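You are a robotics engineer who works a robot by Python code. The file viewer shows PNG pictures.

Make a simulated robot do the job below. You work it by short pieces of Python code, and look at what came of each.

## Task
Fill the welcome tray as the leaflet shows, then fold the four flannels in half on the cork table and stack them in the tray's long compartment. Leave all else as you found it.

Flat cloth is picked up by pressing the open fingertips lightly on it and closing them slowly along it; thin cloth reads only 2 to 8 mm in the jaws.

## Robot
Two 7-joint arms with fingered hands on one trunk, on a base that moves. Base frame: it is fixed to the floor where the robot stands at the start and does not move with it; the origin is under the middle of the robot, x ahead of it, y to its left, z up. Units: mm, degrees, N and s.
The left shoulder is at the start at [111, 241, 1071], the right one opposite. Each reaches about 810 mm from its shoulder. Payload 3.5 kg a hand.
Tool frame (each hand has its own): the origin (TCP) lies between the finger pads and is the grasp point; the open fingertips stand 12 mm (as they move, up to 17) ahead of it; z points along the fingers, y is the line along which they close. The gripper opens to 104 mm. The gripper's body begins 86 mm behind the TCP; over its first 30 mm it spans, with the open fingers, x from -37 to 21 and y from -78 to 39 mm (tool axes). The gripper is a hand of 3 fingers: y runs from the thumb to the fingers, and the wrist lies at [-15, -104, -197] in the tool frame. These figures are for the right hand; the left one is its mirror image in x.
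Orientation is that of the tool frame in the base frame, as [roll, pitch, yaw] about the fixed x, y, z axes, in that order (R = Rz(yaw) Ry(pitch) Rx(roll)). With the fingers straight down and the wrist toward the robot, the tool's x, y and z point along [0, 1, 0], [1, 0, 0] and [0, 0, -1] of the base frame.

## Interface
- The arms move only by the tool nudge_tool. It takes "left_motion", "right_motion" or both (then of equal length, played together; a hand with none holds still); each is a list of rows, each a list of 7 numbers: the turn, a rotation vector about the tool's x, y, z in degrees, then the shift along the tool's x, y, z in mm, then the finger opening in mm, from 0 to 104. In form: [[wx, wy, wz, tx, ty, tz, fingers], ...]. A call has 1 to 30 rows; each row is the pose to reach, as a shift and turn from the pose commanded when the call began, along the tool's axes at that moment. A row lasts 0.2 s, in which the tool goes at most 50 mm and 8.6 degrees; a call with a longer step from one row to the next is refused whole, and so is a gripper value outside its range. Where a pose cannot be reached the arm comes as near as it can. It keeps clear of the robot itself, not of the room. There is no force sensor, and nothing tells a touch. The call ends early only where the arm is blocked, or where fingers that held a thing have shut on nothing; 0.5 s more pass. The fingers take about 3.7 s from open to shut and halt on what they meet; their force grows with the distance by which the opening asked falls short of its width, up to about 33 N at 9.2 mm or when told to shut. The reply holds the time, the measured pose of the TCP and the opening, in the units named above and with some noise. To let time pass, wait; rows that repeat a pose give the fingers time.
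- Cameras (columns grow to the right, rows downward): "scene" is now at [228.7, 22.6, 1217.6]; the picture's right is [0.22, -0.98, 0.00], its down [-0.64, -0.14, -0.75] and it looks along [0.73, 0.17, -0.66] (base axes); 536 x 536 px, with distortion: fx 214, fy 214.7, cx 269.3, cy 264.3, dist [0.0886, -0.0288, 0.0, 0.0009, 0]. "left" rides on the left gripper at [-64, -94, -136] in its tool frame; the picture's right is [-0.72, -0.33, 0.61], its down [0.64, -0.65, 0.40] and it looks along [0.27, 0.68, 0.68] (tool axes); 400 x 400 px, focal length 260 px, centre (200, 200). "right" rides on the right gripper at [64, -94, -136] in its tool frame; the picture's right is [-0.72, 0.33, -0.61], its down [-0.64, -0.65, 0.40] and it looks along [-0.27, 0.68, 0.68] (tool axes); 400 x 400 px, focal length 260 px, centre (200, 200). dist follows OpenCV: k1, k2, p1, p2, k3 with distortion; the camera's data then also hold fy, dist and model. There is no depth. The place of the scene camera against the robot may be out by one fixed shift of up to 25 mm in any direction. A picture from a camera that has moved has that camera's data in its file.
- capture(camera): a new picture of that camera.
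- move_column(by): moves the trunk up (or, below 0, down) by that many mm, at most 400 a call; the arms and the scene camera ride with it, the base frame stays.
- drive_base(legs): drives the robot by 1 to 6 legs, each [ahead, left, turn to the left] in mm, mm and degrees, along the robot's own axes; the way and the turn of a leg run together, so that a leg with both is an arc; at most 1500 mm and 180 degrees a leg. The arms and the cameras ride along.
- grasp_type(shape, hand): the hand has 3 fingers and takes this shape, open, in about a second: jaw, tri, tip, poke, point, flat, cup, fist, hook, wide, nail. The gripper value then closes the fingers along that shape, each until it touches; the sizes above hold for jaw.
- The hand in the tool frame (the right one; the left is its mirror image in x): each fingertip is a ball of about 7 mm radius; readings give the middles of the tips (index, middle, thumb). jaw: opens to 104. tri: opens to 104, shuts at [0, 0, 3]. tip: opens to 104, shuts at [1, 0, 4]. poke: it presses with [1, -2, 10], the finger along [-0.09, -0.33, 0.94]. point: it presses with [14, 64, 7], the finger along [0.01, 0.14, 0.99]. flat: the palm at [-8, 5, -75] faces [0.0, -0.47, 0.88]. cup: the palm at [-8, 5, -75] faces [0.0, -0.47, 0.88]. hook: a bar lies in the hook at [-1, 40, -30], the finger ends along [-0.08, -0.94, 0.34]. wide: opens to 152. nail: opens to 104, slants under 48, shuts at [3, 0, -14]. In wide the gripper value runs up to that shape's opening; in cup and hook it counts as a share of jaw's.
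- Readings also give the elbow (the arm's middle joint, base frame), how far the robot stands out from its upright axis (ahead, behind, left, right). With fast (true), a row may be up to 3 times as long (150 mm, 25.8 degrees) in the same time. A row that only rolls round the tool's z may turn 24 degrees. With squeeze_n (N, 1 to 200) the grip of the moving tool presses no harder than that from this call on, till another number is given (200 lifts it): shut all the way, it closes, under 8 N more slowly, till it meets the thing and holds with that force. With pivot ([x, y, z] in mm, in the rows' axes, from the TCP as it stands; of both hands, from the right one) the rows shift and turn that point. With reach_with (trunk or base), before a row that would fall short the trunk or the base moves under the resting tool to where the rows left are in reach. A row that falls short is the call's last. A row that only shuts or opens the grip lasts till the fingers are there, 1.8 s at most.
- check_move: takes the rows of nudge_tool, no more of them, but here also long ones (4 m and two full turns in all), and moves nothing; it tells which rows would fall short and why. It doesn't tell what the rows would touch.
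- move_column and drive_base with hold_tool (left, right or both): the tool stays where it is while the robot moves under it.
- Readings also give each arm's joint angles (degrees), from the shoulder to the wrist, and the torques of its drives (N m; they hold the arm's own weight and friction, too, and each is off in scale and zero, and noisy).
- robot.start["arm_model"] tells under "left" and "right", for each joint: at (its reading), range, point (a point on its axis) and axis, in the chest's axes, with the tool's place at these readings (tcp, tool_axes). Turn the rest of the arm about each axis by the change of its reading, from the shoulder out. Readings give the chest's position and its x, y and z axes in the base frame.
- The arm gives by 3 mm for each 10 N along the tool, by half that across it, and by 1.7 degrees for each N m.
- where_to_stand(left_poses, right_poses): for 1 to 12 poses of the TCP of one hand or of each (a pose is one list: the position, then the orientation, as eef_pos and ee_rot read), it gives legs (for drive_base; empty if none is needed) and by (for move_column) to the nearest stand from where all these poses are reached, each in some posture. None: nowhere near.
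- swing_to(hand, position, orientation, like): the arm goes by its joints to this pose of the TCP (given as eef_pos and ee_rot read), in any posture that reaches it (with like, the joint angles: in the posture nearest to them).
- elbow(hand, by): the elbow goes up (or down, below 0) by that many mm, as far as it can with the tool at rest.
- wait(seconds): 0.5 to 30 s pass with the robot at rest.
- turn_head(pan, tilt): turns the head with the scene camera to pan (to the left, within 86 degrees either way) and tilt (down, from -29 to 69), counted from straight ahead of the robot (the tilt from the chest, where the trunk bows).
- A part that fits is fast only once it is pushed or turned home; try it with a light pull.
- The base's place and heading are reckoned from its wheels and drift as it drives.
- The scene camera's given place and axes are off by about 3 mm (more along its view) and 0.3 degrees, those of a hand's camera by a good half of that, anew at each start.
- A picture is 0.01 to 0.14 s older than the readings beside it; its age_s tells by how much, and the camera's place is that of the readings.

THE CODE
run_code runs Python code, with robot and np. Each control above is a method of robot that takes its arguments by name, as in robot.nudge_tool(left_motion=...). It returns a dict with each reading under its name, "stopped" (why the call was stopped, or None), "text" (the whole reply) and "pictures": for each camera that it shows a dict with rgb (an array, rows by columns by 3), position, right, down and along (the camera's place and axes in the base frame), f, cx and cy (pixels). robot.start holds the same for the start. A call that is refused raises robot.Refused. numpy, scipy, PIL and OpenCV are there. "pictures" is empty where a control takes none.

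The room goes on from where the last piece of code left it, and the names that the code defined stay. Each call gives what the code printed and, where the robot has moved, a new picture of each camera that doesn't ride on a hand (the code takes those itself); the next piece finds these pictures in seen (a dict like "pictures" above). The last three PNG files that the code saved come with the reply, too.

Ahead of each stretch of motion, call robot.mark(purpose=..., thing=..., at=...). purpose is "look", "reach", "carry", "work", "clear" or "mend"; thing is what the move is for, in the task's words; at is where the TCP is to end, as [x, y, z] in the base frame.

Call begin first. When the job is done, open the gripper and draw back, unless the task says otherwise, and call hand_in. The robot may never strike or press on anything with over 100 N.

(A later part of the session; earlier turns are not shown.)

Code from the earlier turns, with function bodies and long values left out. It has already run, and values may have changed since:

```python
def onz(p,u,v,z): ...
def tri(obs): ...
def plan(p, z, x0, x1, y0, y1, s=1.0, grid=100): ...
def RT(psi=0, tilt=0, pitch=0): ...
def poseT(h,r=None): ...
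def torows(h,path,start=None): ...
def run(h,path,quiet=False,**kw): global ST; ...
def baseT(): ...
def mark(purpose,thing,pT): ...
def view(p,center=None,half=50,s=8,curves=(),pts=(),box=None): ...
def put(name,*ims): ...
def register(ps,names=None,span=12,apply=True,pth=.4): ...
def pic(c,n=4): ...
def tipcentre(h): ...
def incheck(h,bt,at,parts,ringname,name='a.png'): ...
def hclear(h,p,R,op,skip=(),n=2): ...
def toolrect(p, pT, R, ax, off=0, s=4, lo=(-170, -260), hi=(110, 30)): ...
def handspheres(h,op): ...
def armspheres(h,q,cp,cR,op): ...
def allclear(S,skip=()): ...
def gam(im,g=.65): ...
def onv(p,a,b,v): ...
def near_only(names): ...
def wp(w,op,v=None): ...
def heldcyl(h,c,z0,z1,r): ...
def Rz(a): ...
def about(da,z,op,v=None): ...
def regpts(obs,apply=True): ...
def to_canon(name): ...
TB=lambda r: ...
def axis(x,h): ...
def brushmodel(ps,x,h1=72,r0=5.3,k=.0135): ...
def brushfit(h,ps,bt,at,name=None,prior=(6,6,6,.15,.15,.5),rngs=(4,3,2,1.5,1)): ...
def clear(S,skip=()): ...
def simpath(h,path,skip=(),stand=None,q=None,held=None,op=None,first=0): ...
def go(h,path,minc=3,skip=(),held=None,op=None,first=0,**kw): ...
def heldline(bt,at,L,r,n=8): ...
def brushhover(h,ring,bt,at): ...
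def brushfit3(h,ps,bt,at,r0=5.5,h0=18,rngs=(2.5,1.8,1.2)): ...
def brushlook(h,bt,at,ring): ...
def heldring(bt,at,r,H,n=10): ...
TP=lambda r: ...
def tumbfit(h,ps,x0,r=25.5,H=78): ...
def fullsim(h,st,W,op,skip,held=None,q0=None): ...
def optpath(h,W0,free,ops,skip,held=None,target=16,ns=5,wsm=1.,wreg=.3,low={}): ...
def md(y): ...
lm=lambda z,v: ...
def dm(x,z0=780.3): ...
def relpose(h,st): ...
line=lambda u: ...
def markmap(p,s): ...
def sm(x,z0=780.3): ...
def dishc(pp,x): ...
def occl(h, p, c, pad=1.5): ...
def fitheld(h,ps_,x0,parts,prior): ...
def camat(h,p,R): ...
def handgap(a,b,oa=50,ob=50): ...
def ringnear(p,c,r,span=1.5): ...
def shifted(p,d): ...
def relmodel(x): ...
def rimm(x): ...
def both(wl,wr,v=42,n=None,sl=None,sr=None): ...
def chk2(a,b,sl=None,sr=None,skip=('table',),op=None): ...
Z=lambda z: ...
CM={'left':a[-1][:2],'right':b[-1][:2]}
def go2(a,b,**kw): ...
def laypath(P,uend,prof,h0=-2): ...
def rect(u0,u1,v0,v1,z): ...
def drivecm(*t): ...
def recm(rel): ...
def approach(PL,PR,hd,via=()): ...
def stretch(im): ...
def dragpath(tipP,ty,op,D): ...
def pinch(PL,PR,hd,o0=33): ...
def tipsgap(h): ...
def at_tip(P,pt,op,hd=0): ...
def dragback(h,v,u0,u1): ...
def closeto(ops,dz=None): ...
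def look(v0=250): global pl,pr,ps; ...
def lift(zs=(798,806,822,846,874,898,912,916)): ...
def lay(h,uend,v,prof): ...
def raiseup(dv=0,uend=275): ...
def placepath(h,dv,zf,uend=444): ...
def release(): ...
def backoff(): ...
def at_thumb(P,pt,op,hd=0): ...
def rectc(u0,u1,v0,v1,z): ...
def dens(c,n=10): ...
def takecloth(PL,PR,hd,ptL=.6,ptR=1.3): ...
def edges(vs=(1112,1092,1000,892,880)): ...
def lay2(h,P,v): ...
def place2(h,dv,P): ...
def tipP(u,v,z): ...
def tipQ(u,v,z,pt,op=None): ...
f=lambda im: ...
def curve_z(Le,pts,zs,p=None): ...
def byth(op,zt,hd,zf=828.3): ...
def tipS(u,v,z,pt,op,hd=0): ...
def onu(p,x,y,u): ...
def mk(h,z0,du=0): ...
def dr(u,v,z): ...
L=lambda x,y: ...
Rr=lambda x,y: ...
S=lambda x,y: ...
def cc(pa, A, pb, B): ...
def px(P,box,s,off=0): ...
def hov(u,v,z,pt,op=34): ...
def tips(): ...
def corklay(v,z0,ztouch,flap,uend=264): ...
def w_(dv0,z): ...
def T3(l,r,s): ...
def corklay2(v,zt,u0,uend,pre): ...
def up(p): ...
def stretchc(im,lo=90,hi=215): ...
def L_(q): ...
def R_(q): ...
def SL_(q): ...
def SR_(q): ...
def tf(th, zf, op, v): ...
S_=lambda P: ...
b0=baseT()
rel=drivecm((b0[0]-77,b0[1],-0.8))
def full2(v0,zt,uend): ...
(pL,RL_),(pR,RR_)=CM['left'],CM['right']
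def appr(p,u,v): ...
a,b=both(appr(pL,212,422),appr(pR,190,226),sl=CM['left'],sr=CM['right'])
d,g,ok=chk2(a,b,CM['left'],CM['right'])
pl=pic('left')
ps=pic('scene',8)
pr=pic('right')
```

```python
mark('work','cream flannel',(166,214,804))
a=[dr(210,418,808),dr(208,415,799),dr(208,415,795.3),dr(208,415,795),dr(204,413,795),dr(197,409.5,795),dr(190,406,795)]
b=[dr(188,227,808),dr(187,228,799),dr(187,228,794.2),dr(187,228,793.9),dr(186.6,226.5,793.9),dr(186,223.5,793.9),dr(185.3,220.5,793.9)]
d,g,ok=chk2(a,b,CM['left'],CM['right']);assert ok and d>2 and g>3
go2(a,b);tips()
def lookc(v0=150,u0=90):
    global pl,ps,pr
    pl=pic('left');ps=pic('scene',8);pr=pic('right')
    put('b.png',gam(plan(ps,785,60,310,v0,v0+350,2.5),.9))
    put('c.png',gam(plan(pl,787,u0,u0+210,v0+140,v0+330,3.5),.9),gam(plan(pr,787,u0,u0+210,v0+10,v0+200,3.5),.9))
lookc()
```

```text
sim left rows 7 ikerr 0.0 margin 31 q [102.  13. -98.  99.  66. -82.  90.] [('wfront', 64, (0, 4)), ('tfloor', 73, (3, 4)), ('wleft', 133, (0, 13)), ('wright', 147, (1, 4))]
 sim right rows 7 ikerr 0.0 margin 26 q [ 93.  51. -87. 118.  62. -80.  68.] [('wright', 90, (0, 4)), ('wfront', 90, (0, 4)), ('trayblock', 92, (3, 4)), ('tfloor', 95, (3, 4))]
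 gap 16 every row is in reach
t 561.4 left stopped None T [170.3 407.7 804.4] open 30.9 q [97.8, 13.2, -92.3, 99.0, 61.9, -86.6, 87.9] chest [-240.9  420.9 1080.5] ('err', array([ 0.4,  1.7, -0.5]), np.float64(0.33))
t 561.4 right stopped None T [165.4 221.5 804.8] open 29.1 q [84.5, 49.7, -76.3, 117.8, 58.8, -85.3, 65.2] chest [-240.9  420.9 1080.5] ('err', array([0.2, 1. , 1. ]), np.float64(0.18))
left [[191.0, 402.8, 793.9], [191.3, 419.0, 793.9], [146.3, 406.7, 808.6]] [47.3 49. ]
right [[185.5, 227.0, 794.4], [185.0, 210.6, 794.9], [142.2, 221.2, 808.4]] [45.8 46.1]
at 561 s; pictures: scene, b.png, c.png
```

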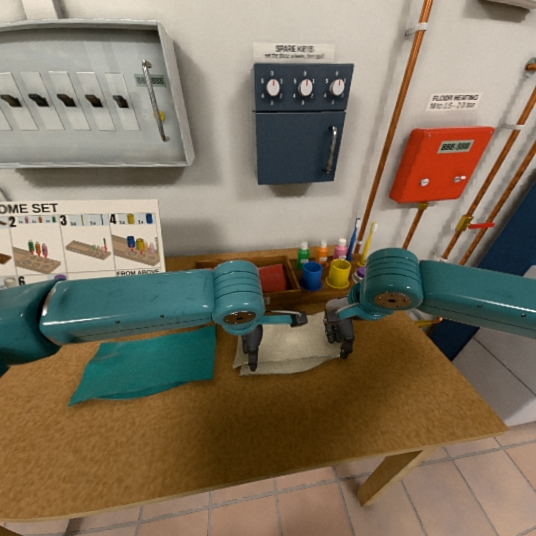

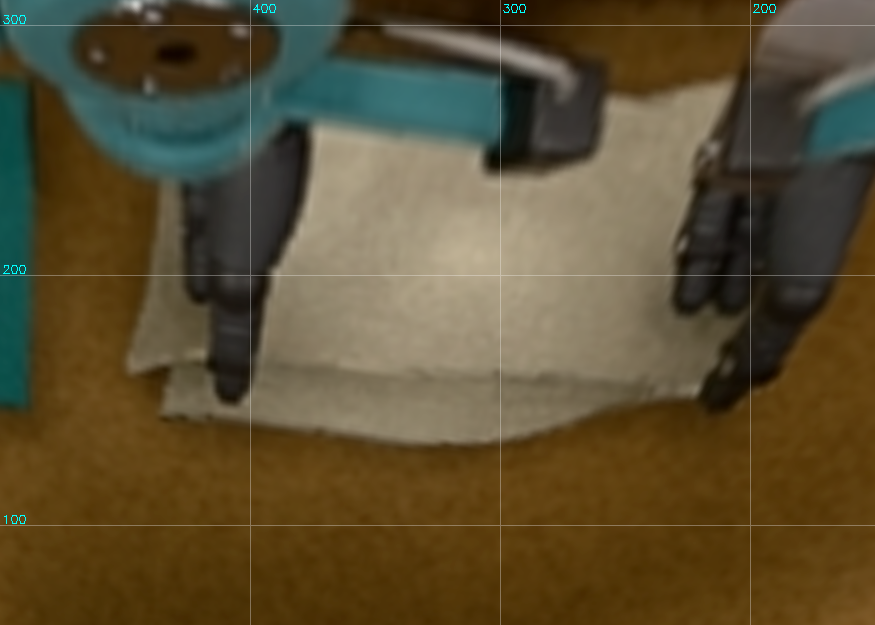

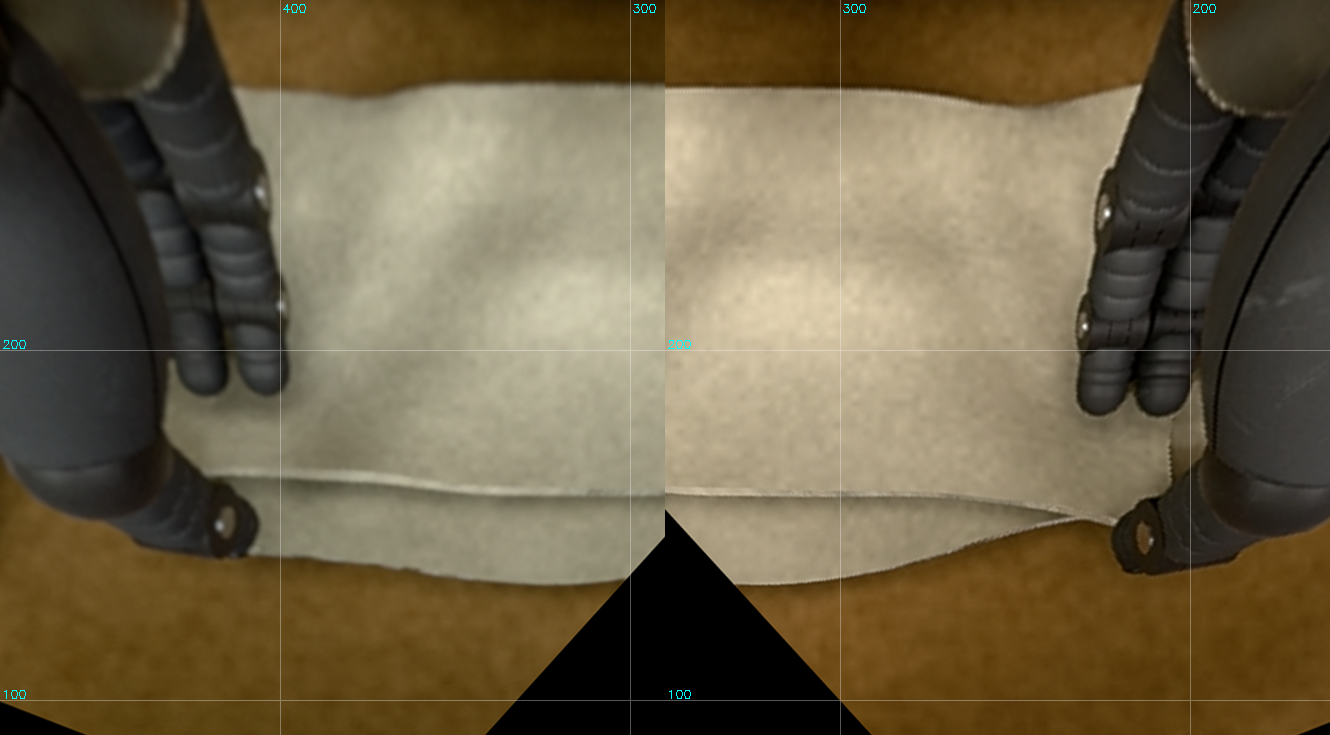

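```python
a=[dr(188,405,795.5),dr(183,403,795.5),dr(176,400,795.5),dr(169,397.5,795.5),dr(166,396.5,795.5)]
b=[dr(184.5,220,793.6),dr(183,218.5,793.6),dr(181,216.5,793.6),dr(178.5,214.5,793.6),dr(177,213.5,793.6)]
d,g,ok=chk2(a,b,CM['left'],CM['right']);assert ok and d>2 and g>3
go2(a,b);tips();lookc(150,80)
```

```text
sim left rows 5 ikerr 0.0 margin 30 q [103.  11. -98. 103.  66. -83.  95.] [('wfront', 86, (0, 4)), ('tfloor', 92, (0, 4)), ('wright', 149, (0, 4)), ('wleft', 156, (0, 14))]
 sim right rows 5 ikerr 0.0 margin 24 q [ 91.  53. -84. 120.  61. -81.  68.] [('trayblock', 94, (0, 4)), ('wright', 95, (0, 4)), ('wfront', 95, (0, 4)), ('tfloor', 100, (0, 4))]
 gap 14 every row is in reach
t 562.9 left stopped None T [145.3 397.8 804.8] open 30.8 q [97.3, 11.9, -92.2, 102.9, 61.4, -89.2, 92.5] chest [-240.9  421.  1080.5] ('err', array([-0.7,  1.3, -0.6]), np.float64(0.31))
t 562.9 right stopped None T [156.7 213.8 804.3] open 29.1 q [83.8, 51.9, -76.1, 120.1, 58.7, -85.1, 65.5] chest [-240.9  421.  1080.5] ('err', array([-0.3,  0.3,  0.8]), np.float64(0.25))
left [[165.1, 391.7, 796.8], [164.8, 408.7, 794.6], [121.2, 396.8, 809.1]] [45.9 47.5]
right [[176.7, 219.3, 794.0], [177.5, 203.1, 793.4], [133.5, 213.5, 807.9]] [45.8 47.5]
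at 563 s; pictures: scene, b.png, c.png
```

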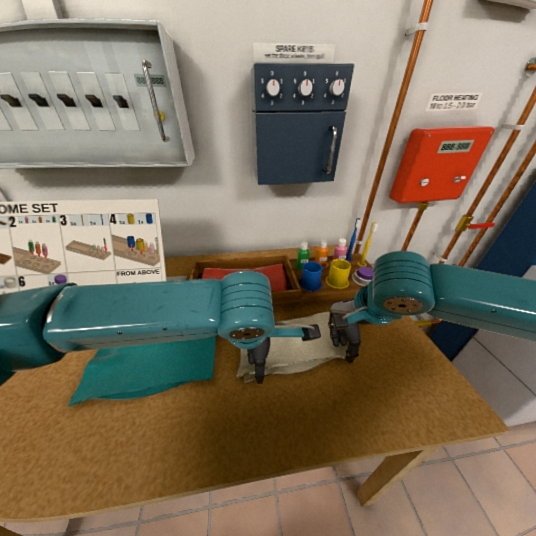

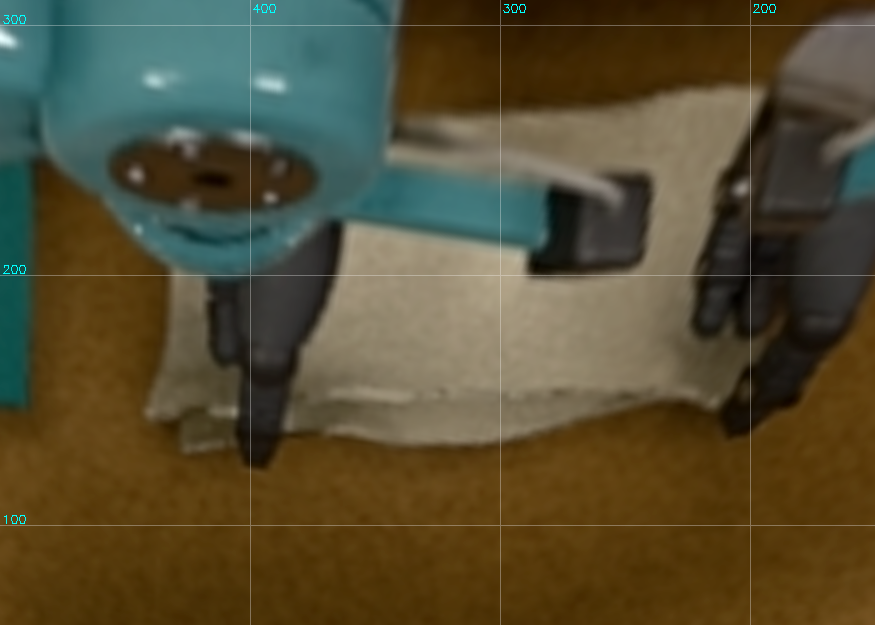

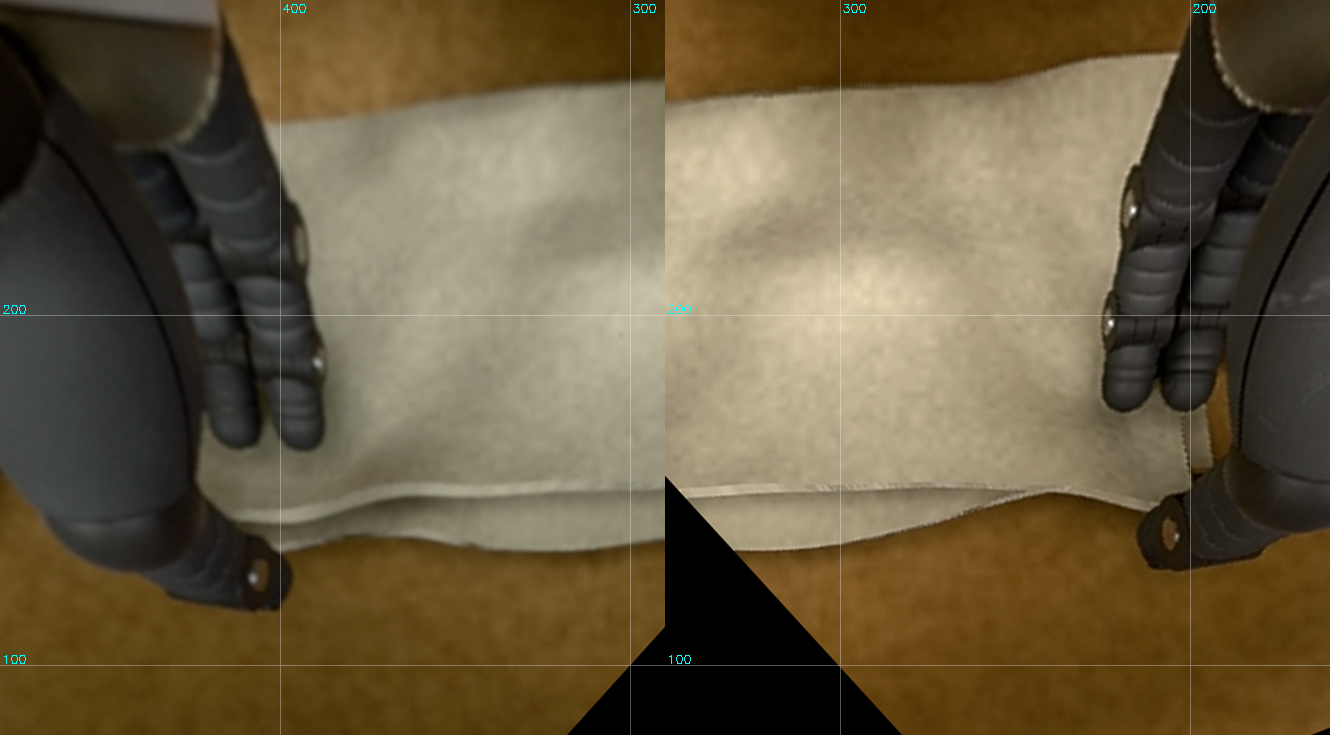

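```python
a=[dr(165,396.5,797),dr(161,395.5,797.2),dr(155,394,797.2),dr(149,392.5,797.2),dr(145,391.5,797.2)]
d=simpath('left',a,skip=('table',));g=min(handgap(x,CM['right']) for x in a);print(g)
t=robot.check_move(left_motion=torows('left',a,CM['left']))['text'];assert 'every row is in reach' in t and g>4,t
run('left',a,start=CM['left']);CM['left']=a[-1][:2];tips();lookc(150,70)
```

```text
sim left rows 5 ikerr 0.1 margin 28 q [ 105.   10. -100.  106.   66.  -84.  100.] [('wfront', 109, (0, 4)), ('tfloor', 114, (0, 4)), ('wright', 158, (0, 4)), ('trayblock', 165, (0, 4))]
14.396453789223308
t 565.1 left stopped None T [125.2 392.8 806.2] open 28.2 q [96.9, 11.1, -92.0, 106.2, 61.2, -91.3, 96.0] chest [-241.   420.8 1080.5] ('err', array([ 0.3,  1.3, -0.9]), np.float64(0.33))
left [[144.3, 387.6, 796.1], [144.8, 403.8, 795.9], [101.2, 391.8, 810.5]] [45.6 47.5]
right [[176.7, 219.4, 794.2], [177.1, 202.7, 796.1], [133.5, 213.6, 808.2]] [45.8 46.5]
at 565 s; pictures: scene, b.png, c.png
```

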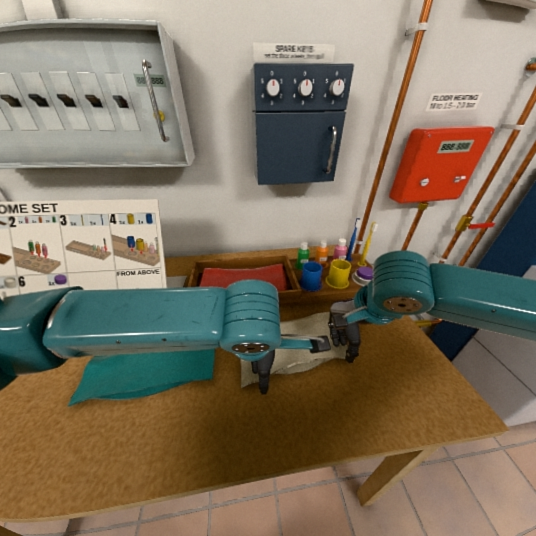

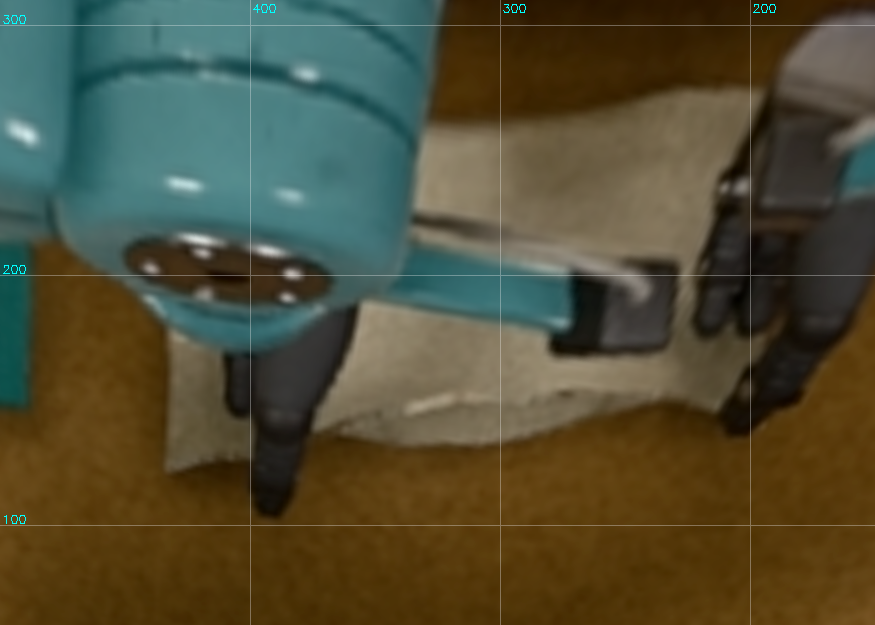

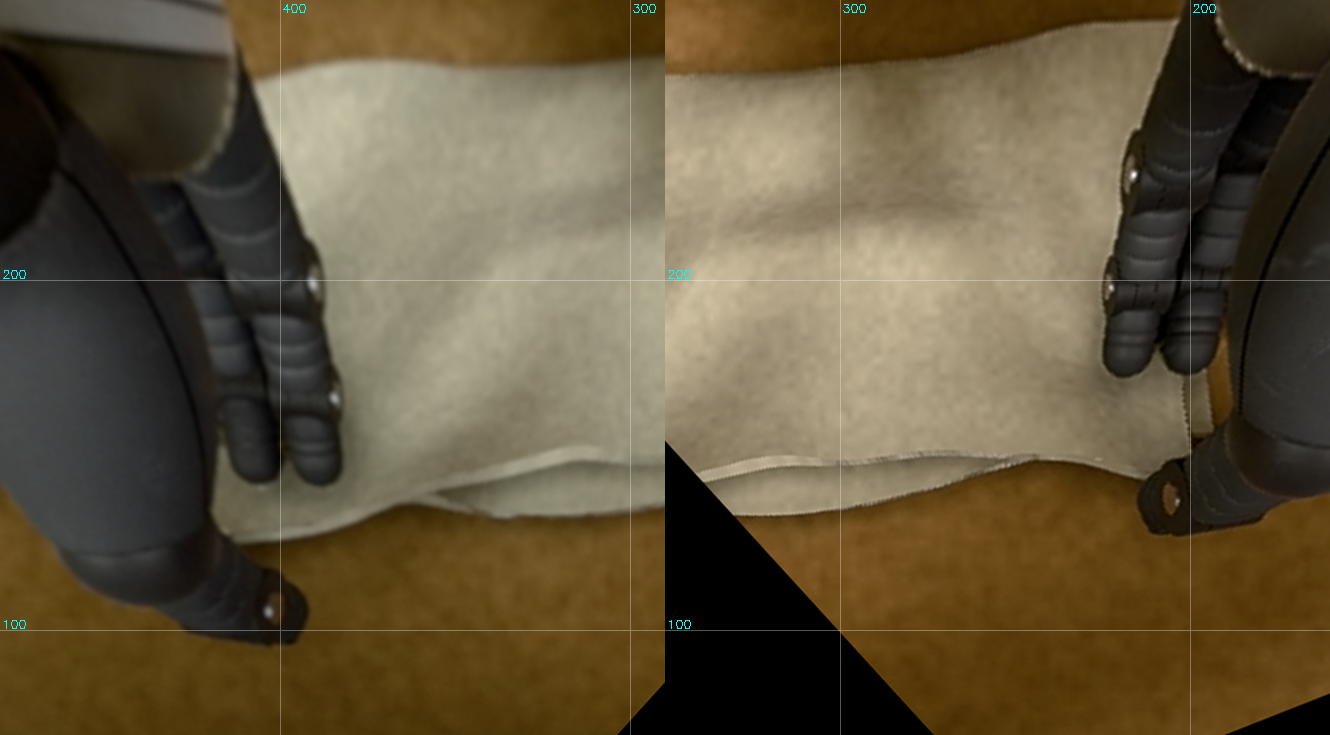

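```python
mark('reach','cream flannel',(258,216,822))
wl=[dr(141,390.5,797.2)+(4,),dr(140,390.5,812)+(12,),(np.array([165,398,838.]),RT(0,0,-10),31,30),(np.array([238,406,824.]),RT(2,0,-4),31,26)]
wr=[dr(177,213.5,793.8)+(4,),dr(177,213.5,810)+(12,),(np.array([195,213,838.]),RT(0,0,-10),31,30),(np.array([258,214,824.]),RT(2,0,-4),31,26)]
a0=[dr(143,391,797.2),dr(141,390.5,797.2)];b0_=[(*CM['right'],30)]*2
a,b=both(wl[1:],wr[1:],sl=a0[-1][:2],sr=CM['right']);a=a0+a;b=b0_+b
d,g,ok=chk2(a,b,CM['left'],CM['right']);assert ok and d>2 and g>3
go2(a,b);tips()
pl=pic('left');ps=pic('scene',8);pr=pic('right')
put('a.png',gam(view(pl,box=(100,100,400,400),s=2.66),.9),gam(view(pr,box=(0,100,300,400),s=2.66),.9))
put('b.png',gam(plan(ps,786,60,310,150,500,2.5),.9))
put('c.png',gam(plan(pl,790,100,310,290,480,3.5),.9),gam(plan(pr,790,100,310,160,350,3.5),.9))
```

```text
sim left rows 10 ikerr 0.1 margin 27 q [ 105.   11. -100.   93.   57.  -79.   91.] [('wfront', 27, (9, 4)), ('tfloor', 49, (9, 2)), ('wright', 125, (9, 4)), ('wleft', 128, (9, 13))]
 sim right rows 10 ikerr 0.0 margin 24 q [ 94.  47. -85. 106.  54. -71.  61.] [('blue', 24, (9, 4)), ('trayblock', 25, (9, 11)), ('wright', 34, (9, 4)), ('wfront', 35, (9, 4))]
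 gap 18 every row is in reach
t 567.8 left stopped None T [238.5 407.3 823.5] open 29.4 q [100.7, 11.8, -94.3, 93.1, 52.9, -83.0, 88.0] chest [-240.8  420.8 1080.2] ('err', array([ 0.5,  1.3, -0.5]), np.float64(0.1))
t 567.8 right stopped None T [257.7 214.1 824.7] open 29.4 q [86.7, 46.0, -75.6, 105.8, 51.2, -76.0, 57.3] chest [-240.8  420.8 1080.2] ('err', array([-0.3,  0.1,  0.7]), np.float64(0.21))
left [[260.3, 402.3, 817.3], [259.9, 418.8, 819.0], [214.1, 405.4, 822.7]] [46.6 47.9]
right [[279.8, 220.7, 819.4], [279.5, 203.8, 818.9], [234.2, 213.1, 823.4]] [46.4 46.5]
box (100, 100, 400, 400) s 2.66
box (0, 100, 300, 400) s 2.66
at 568 s; pictures: scene, a.png, b.png, c.png
```

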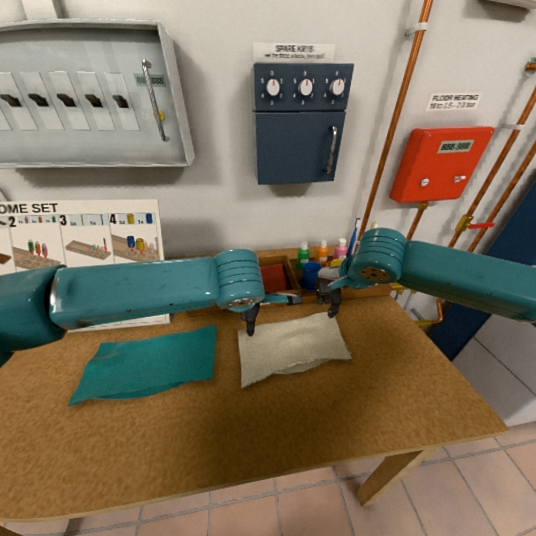

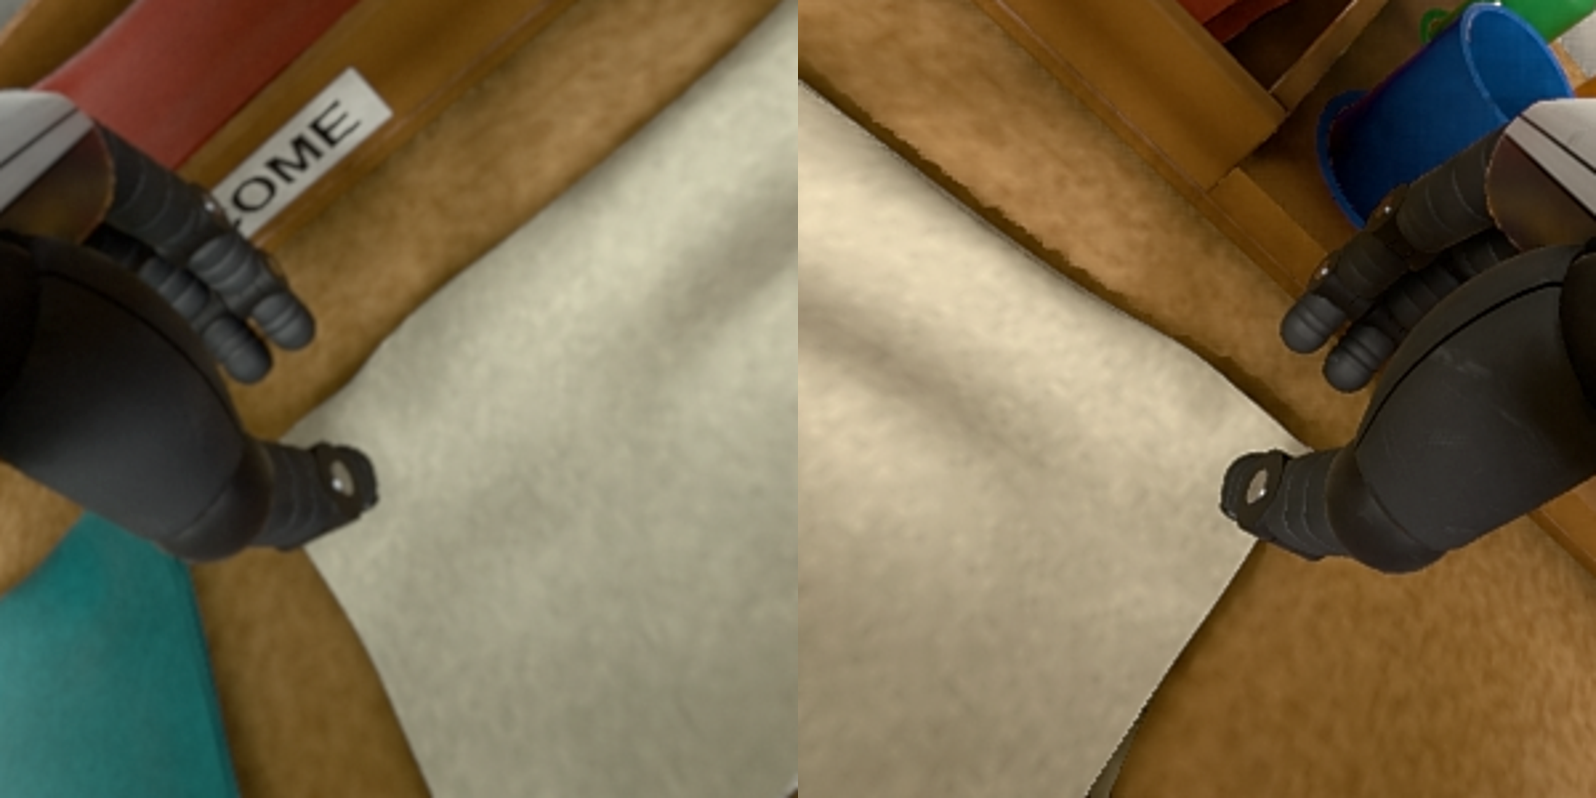

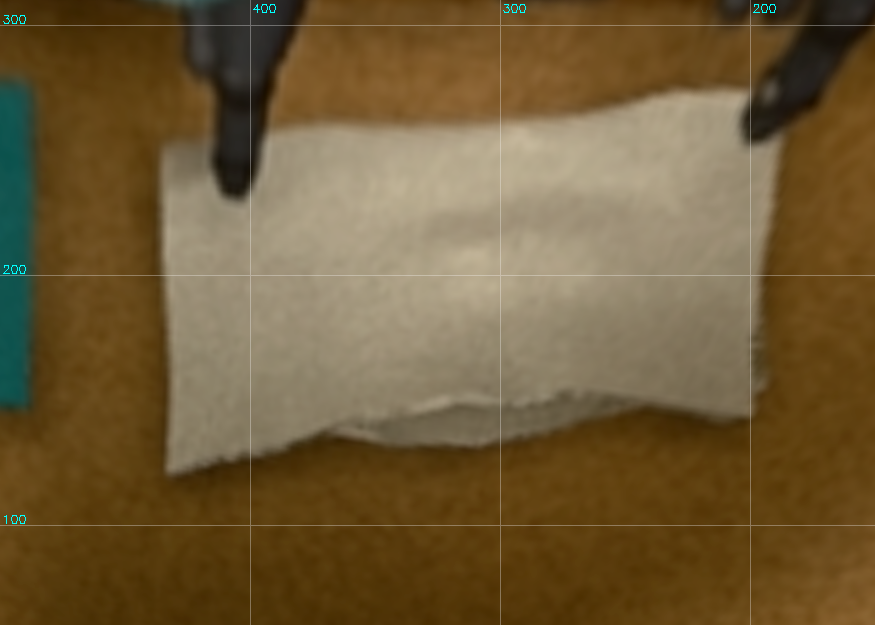

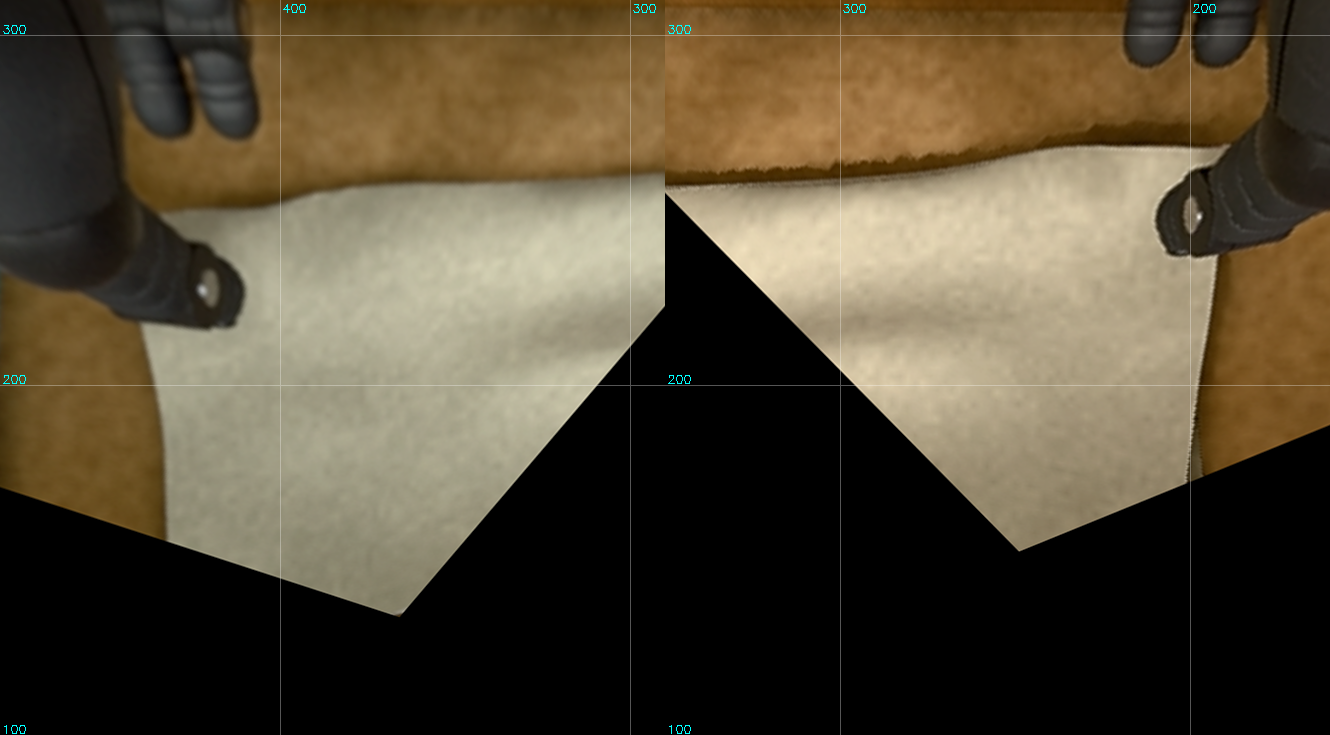

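```python
a=[at_tip([262,412,z],-6,31,2) for z in (809,798,792.5,790.8)];b=[at_tip([277.5,214,z],-6,31,2) for z in (809,797,791,789.5)]
d,g,ok=chk2(a,b,CM['left'],CM['right']);assert ok and d>2 and g>3
go2(a,b);tips()
e=[poseT(h)[0][2]-CM[h][0][2] for h in ('left','right')];print(e)
if max(e)<4:
    (pL,RL_),(pR,RR_)=CM['left'],CM['right']
    ops=[27,23,19,15,11];du=[-1,-2.5,-4,-5.5,-7]
    go2([(pL+[x,0,0],RL_,o) for o,x in zip(ops,du)],[(pR+[x,0,0],RR_,o) for o,x in zip(ops,du)],squeeze_n=25);tips()
pl=pic('left');ps=pic('scene',8);pr=pic('right')
put('a.png',gam(view(pl,box=(140,170,320,350),s=4.5)),gam(view(pr,box=(80,170,260,350),s=4.5)))
put('b.png',gam(plan(ps,786,60,310,150,500,2.5),.9))
```

```text
sim left rows 4 ikerr 0.0 margin 33 q [ 98.  12. -96.  91.  53. -80.  87.] [('wfront', 18, (1, 4)), ('tfloor', 31, (3, 3)), ('wleft', 121, (1, 13)), ('wright', 127, (1, 4))]
 sim right rows 4 ikerr 0.0 margin 40 q [ 86.  46. -79. 103.  51. -73.  57.] [('trayblock', 11, (3, 13)), ('blue', 26, (0, 4)), ('wright', 30, (1, 4)), ('wfront', 31, (1, 4))]
 gap 29 every row is in reach
t 569.7 left stopped None T [240.5 412.1 796.9] open 31.6 q [97.9, 12.0, -95.1, 90.7, 52.2, -80.6, 86.7] chest [-240.9  420.8 1080.2] ('err', array([ 0.5,  0.8, -0.2]), np.float64(0.18))
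t 569.7 right stopped None T [255.3 213.6 795.7] open 32.2 q [85.0, 45.5, -77.8, 103.4, 51.0, -73.2, 57.2] chest [-240.9  420.8 1080.2] ('err', array([-0.2,  0.4, -0.1]), np.float64(0.33))
left [[262.1, 407.1, 790.0], [261.8, 423.6, 791.7], [217.4, 411.7, 797.4]] [45.5 46.3]
right [[277.3, 220.3, 789.6], [277.0, 203.4, 789.0], [231.0, 212.8, 795.6]] [47.3 47.4]
[np.float64(-0.229978004995246), np.float64(-0.12997800499522327)]
t 571.2 left stopped None T [234.  412.1 797. ] open 14.2 q [97.8, 12.4, -95.1, 92.4, 51.9, -81.4, 87.8] chest [-240.8  420.7 1080.2] ('err', array([ 0.9,  0.9, -0.1]), np.float64(0.18))
t 571.2 right stopped None T [248.9 213.8 795.9] open 14.4 q [84.7, 46.2, -77.8, 105.2, 50.6, -73.7, 58.1] chest [-240.8  420.7 1080.2] ('err', array([0.4, 0.5, 0.1]), np.float64(0.33))
left [[242.8, 406.4, 793.6], [245.6, 423.6, 792.6], [226.1, 409.3, 796.1]] [17.2 24.4]
right [[256.8, 218.9, 793.3], [258.6, 203.5, 792.1], [240.8, 214.3, 795.5]] [16.8 21.1]
box (140, 170, 320, 350) s 4.5
box (80, 170, 260, 350) s 4.5
at 571 s; pictures: scene, a.png, b.png
```

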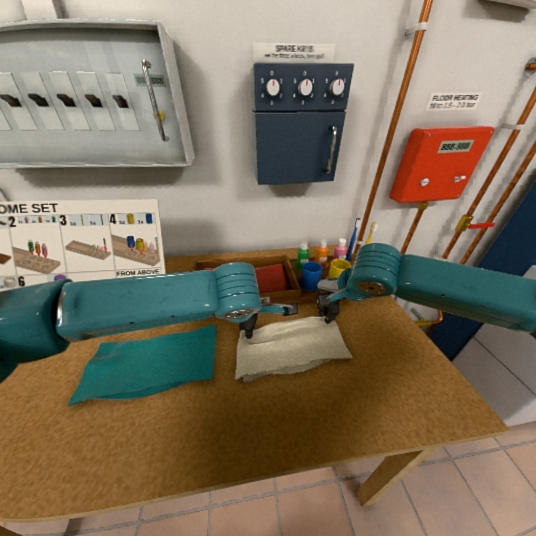

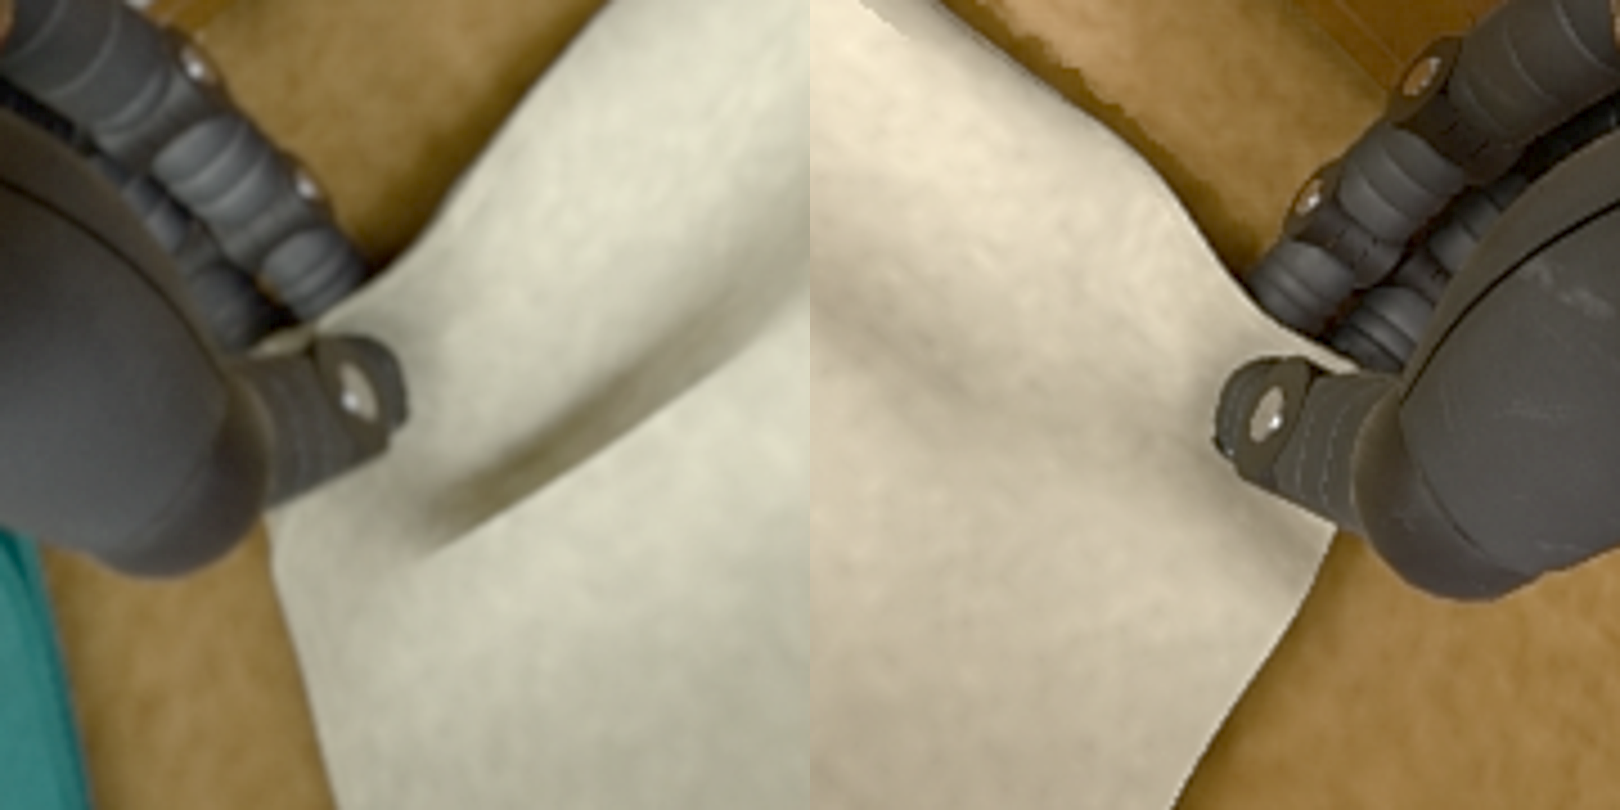

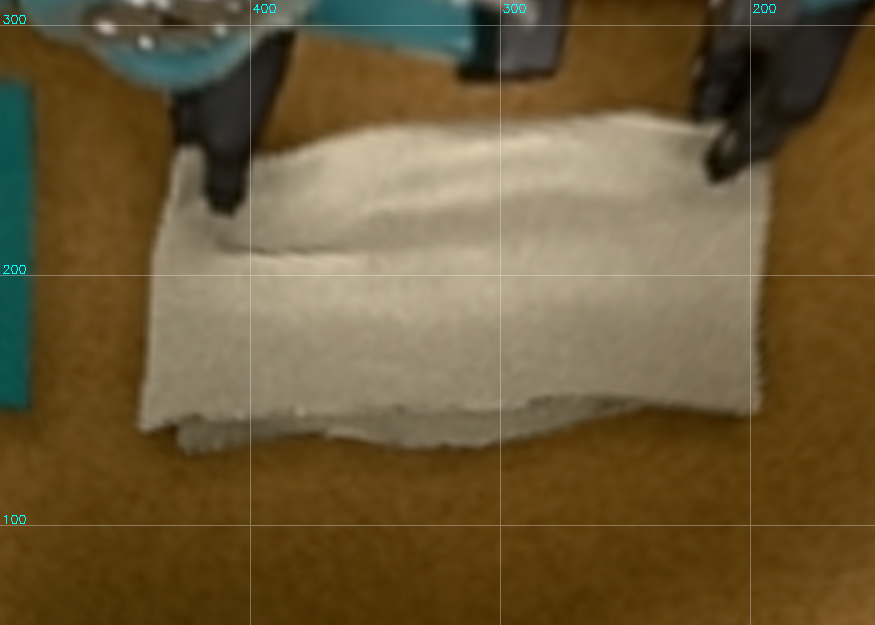

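```python
mark('carry','cream flannel',(250,290,946))
(pL,RL_),(pR,RR_)=CM['left'],CM['right']
go2([(pL+[-1,0,-1],RL_,0)]*2,[(pR+[-1,0,-1],RR_,0)]*2,squeeze_n=25);tips()
wl=[(np.array([228,412,822.]),RT(2,0,-4),0,14),(np.array([212,415,880.]),RT(1,0,0),0,26),(np.array([215,440,932.]),RT(0,0,2),0,28),(np.array([236,480,948.]),RT(0,0,2),0,24)]
wr=[(np.array([242,214,821.]),RT(2,0,-4),0,14),(np.array([224,216,880.]),RT(1,0,0),0,26),(np.array([221,240,932.]),RT(0,0,2),0,28),(np.array([236,279,948.]),RT(0,0,2),0,24)]
a,b=both(wl,wr,sl=CM['left'],sr=CM['right'])
d,g,ok=chk2(a,b,CM['left'],CM['right'],op=8);assert ok and d>5 and g>5
go2(a,b);tips()
pl=pic('left');ps=pic('scene',8);pr=pic('right')
put('a.png',gam(view(pl,box=(100,100,400,400),s=2.66),.8),gam(view(pr,box=(0,100,300,400),s=2.66),.8))
put('b.png',gam(view(ps,center=[236,380,890],half=85,s=6),.85))
```

```text
t 572.4 left stopped None T [231.9 411.4 797.1] open 5.0 q [97.7, 12.5, -95.1, 92.9, 51.7, -81.6, 88.1] chest [-241.   420.4 1080.3] ('err', array([-0.1,  0.1,  1. ]), np.float64(0.2))
t 572.4 right stopped None T [248.  213.1 795.5] open 5.1 q [84.6, 46.3, -77.8, 105.3, 50.5, -73.7, 58.2] chest [-241.   420.4 1080.3] ('err', array([ 0.4, -0.1,  0.7]), np.float64(0.37))
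left [[241.3, 407.7, 792.5], [237.6, 422.8, 795.9], [227.4, 409.9, 797.0]] [14.7 16.5]
right [[253.9, 224.0, 791.7], [254.6, 203.4, 791.4], [239.7, 215.2, 795.5]] [17.2 19.4]
 sim left rows 10 ikerr 0.1 margin 28 q [120.  27. -96. 108.  65. -82.  85.] [('wfront', 33, (0, 4)), ('tfloor', 47, (0, 4)), ('wleft', 125, (0, 13)), ('wright', 131, (0, 4))]
 sim right rows 10 ikerr 0.1 margin 24 q [112.  40. -86. 114.  61. -85.  74.] [('trayblock', 26, (0, 13)), ('wright', 38, (0, 4)), ('wfront', 39, (0, 4)), ('blue', 41, (0, 4))]
 gap 29 every row is in reach
t 575.2 left stopped None T [236.4 480.8 947.9] open 0.0 q [111.6, 26.8, -86.0, 108.2, 59.8, -89.4, 81.2] chest [-241.3  420.7 1081.6] ('err', array([ 0.4,  0.8, -0.1]), np.float64(0.24))
t 575.2 right stopped None T [235.8 279.4 947.4] open 1.3 q [99.2, 37.4, -71.0, 113.6, 55.0, -93.6, 68.4] chest [-241.3  420.7 1081.6] ('err', array([-0.2,  0.4, -0.6]), np.float64(0.23))
left [[245.2, 475.7, 942.5], [240.8, 492.9, 946.1], [231.7, 479.7, 946.3]] [14.5 16. ]
right [[242.6, 286.5, 943.9], [239.3, 269.8, 944.5], [229.0, 282.1, 945.0]] [14.3 16. ]
box (100, 100, 400, 400) s 2.66
box (0, 100, 300, 400) s 2.66
box (175, 216, 345, 386) s 6
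at 576 s; pictures: scene, a.png, b.png
```

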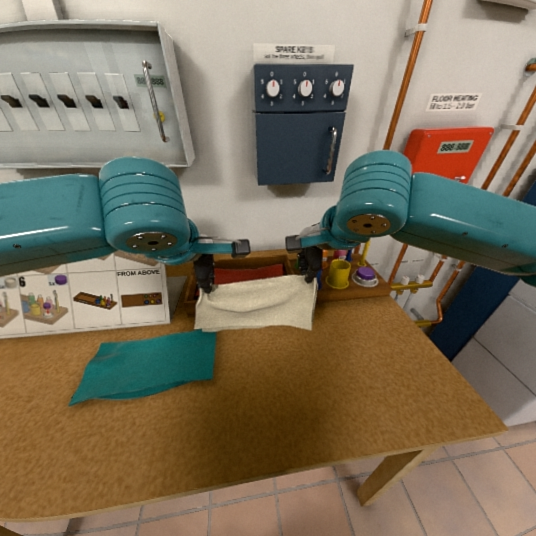

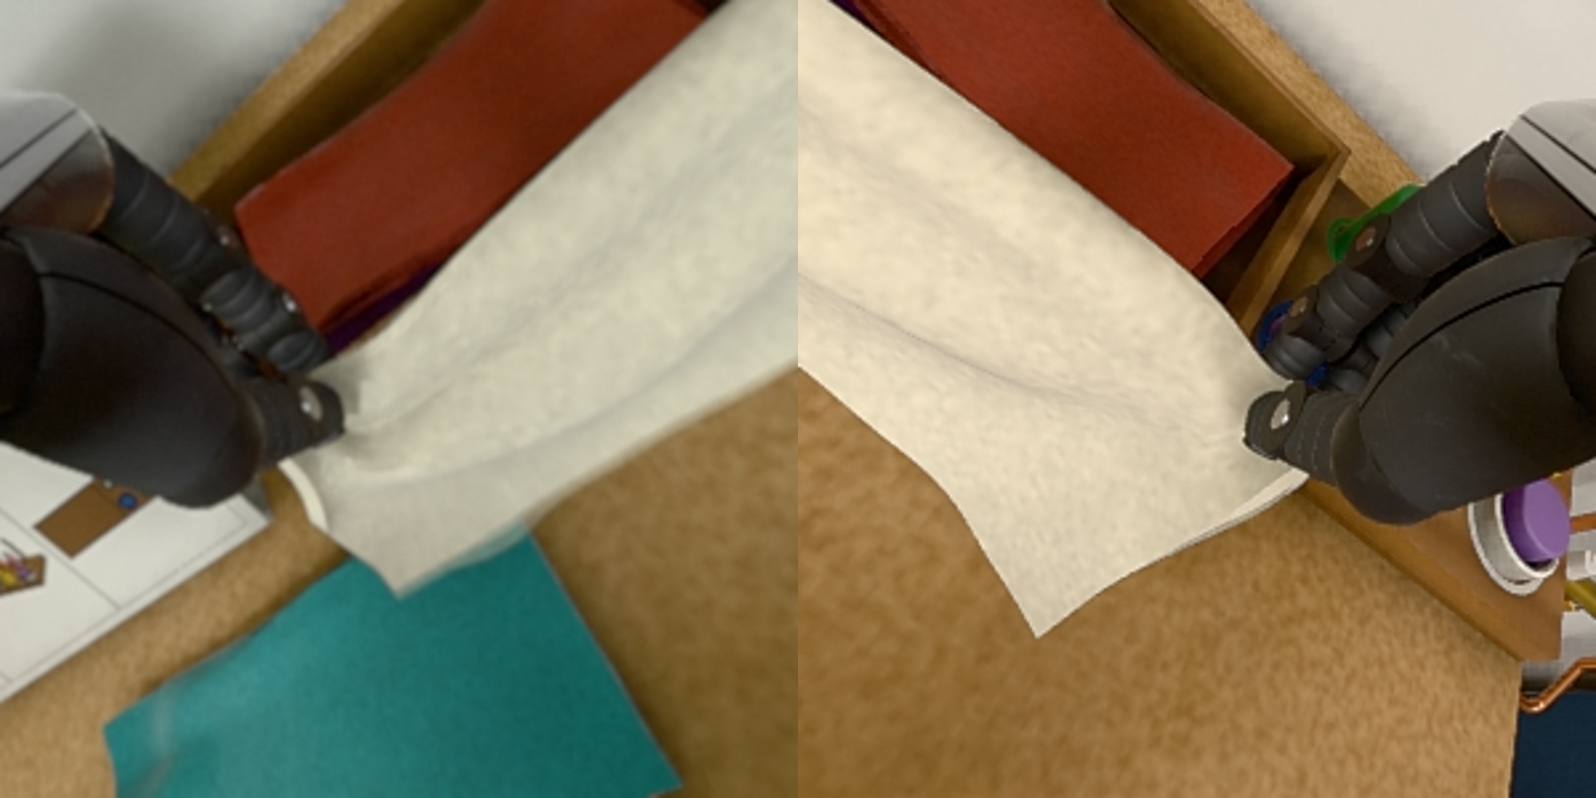

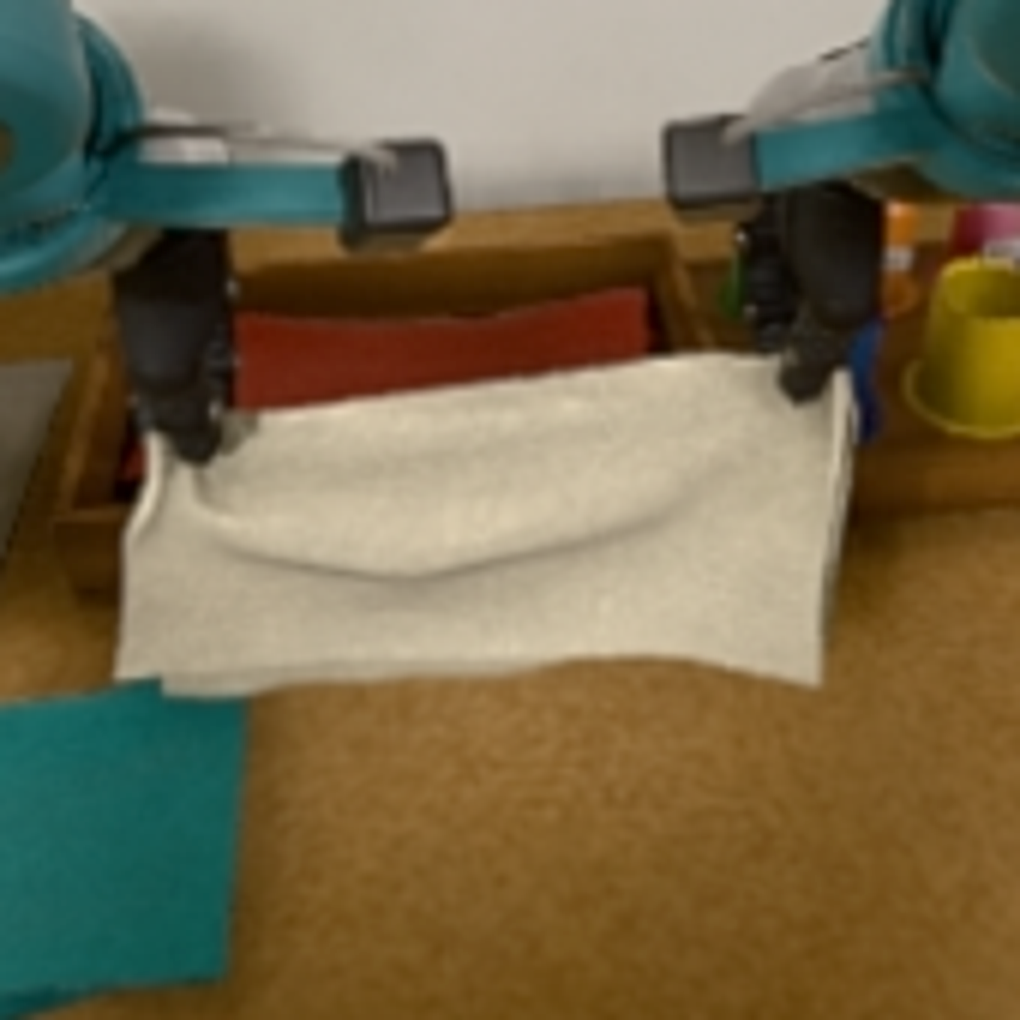

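```python
S_=lambda P:px(P,(175,216),6)
L_=lambda q:(pl,*px([q],(100,100),2.66)[0]);R_=lambda q:(pr,*px([q],(0,100),2.66,798)[0])
print('top L',tri([L_((400,598)),(ps,*S_([(117,680)])[0])]))
print('top R',tri([R_((1038,637)),(ps,*S_([(822,687)])[0])]))
for u in (205,215,225): print('bot L',onu(ps,*S_([(163,693)])[0],u),'mid',onu(ps,*S_([(470,678)])[0],u),'bot R?',onu(ps,*S_([(828,640)])[0],u))
print('red BR',tri([R_((1293,165)),(ps,*S_([(645,289)])[0])]))
print('red BL',[onz(*L_((236,205)),z).round() for z in (815,822,829)])
put('a.png',stretchc(view(ps,box=(185,295,235,340),s=16),60,200),stretchc(view(ps,box=(280,285,330,335),s=16),60,200))
put('b.png',stretchc(view(pl,box=(220,260,320,340),s=8),60,230),stretchc(view(pr,box=(70,265,200,350),s=7),60,240))
print(register([pr,ps],['white','yellow'],apply=False))
```

```text
top L (array([213.8, 518.3, 856.9]), [0.2, 0.2])
top R (array([187.8, 276.5, 835.3]), [0.6, 0.6])
bot L [205.  502.2 857.6] mid [205.  400.  843.1] bot R? [205.  268.2 838.4]
bot L [215.  505.2 845.4] mid [215.  399.6 830.5] bot R? [215.  263.3 825.6]
bot L [225.  508.3 833.2] mid [225.  399.2 817.8] bot R? [225.  258.5 812.8]
red BR (array([442.5, 287.5, 833.9]), [1.6, 1.6])
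red BL [array([484., 529., 815.]), array([475., 526., 822.]), array([466., 523., 829.])]
box (185, 295, 235, 340) s 16
box (280, 285, 330, 335) s 16
box (220, 260, 320, 340) s 8
box (70, 265, 200, 350) s 7
  edgefit n [23, 23, 0, 0, 21, 37, 16, 34] med px 0.22
reg (np.float32(20.057), np.int64(-4), np.int64(-2)) [-1.64 -0.65  0.5 ]
[-1.6 -0.6  0.5]
at 576 s; pictures: a.png, b.png
```

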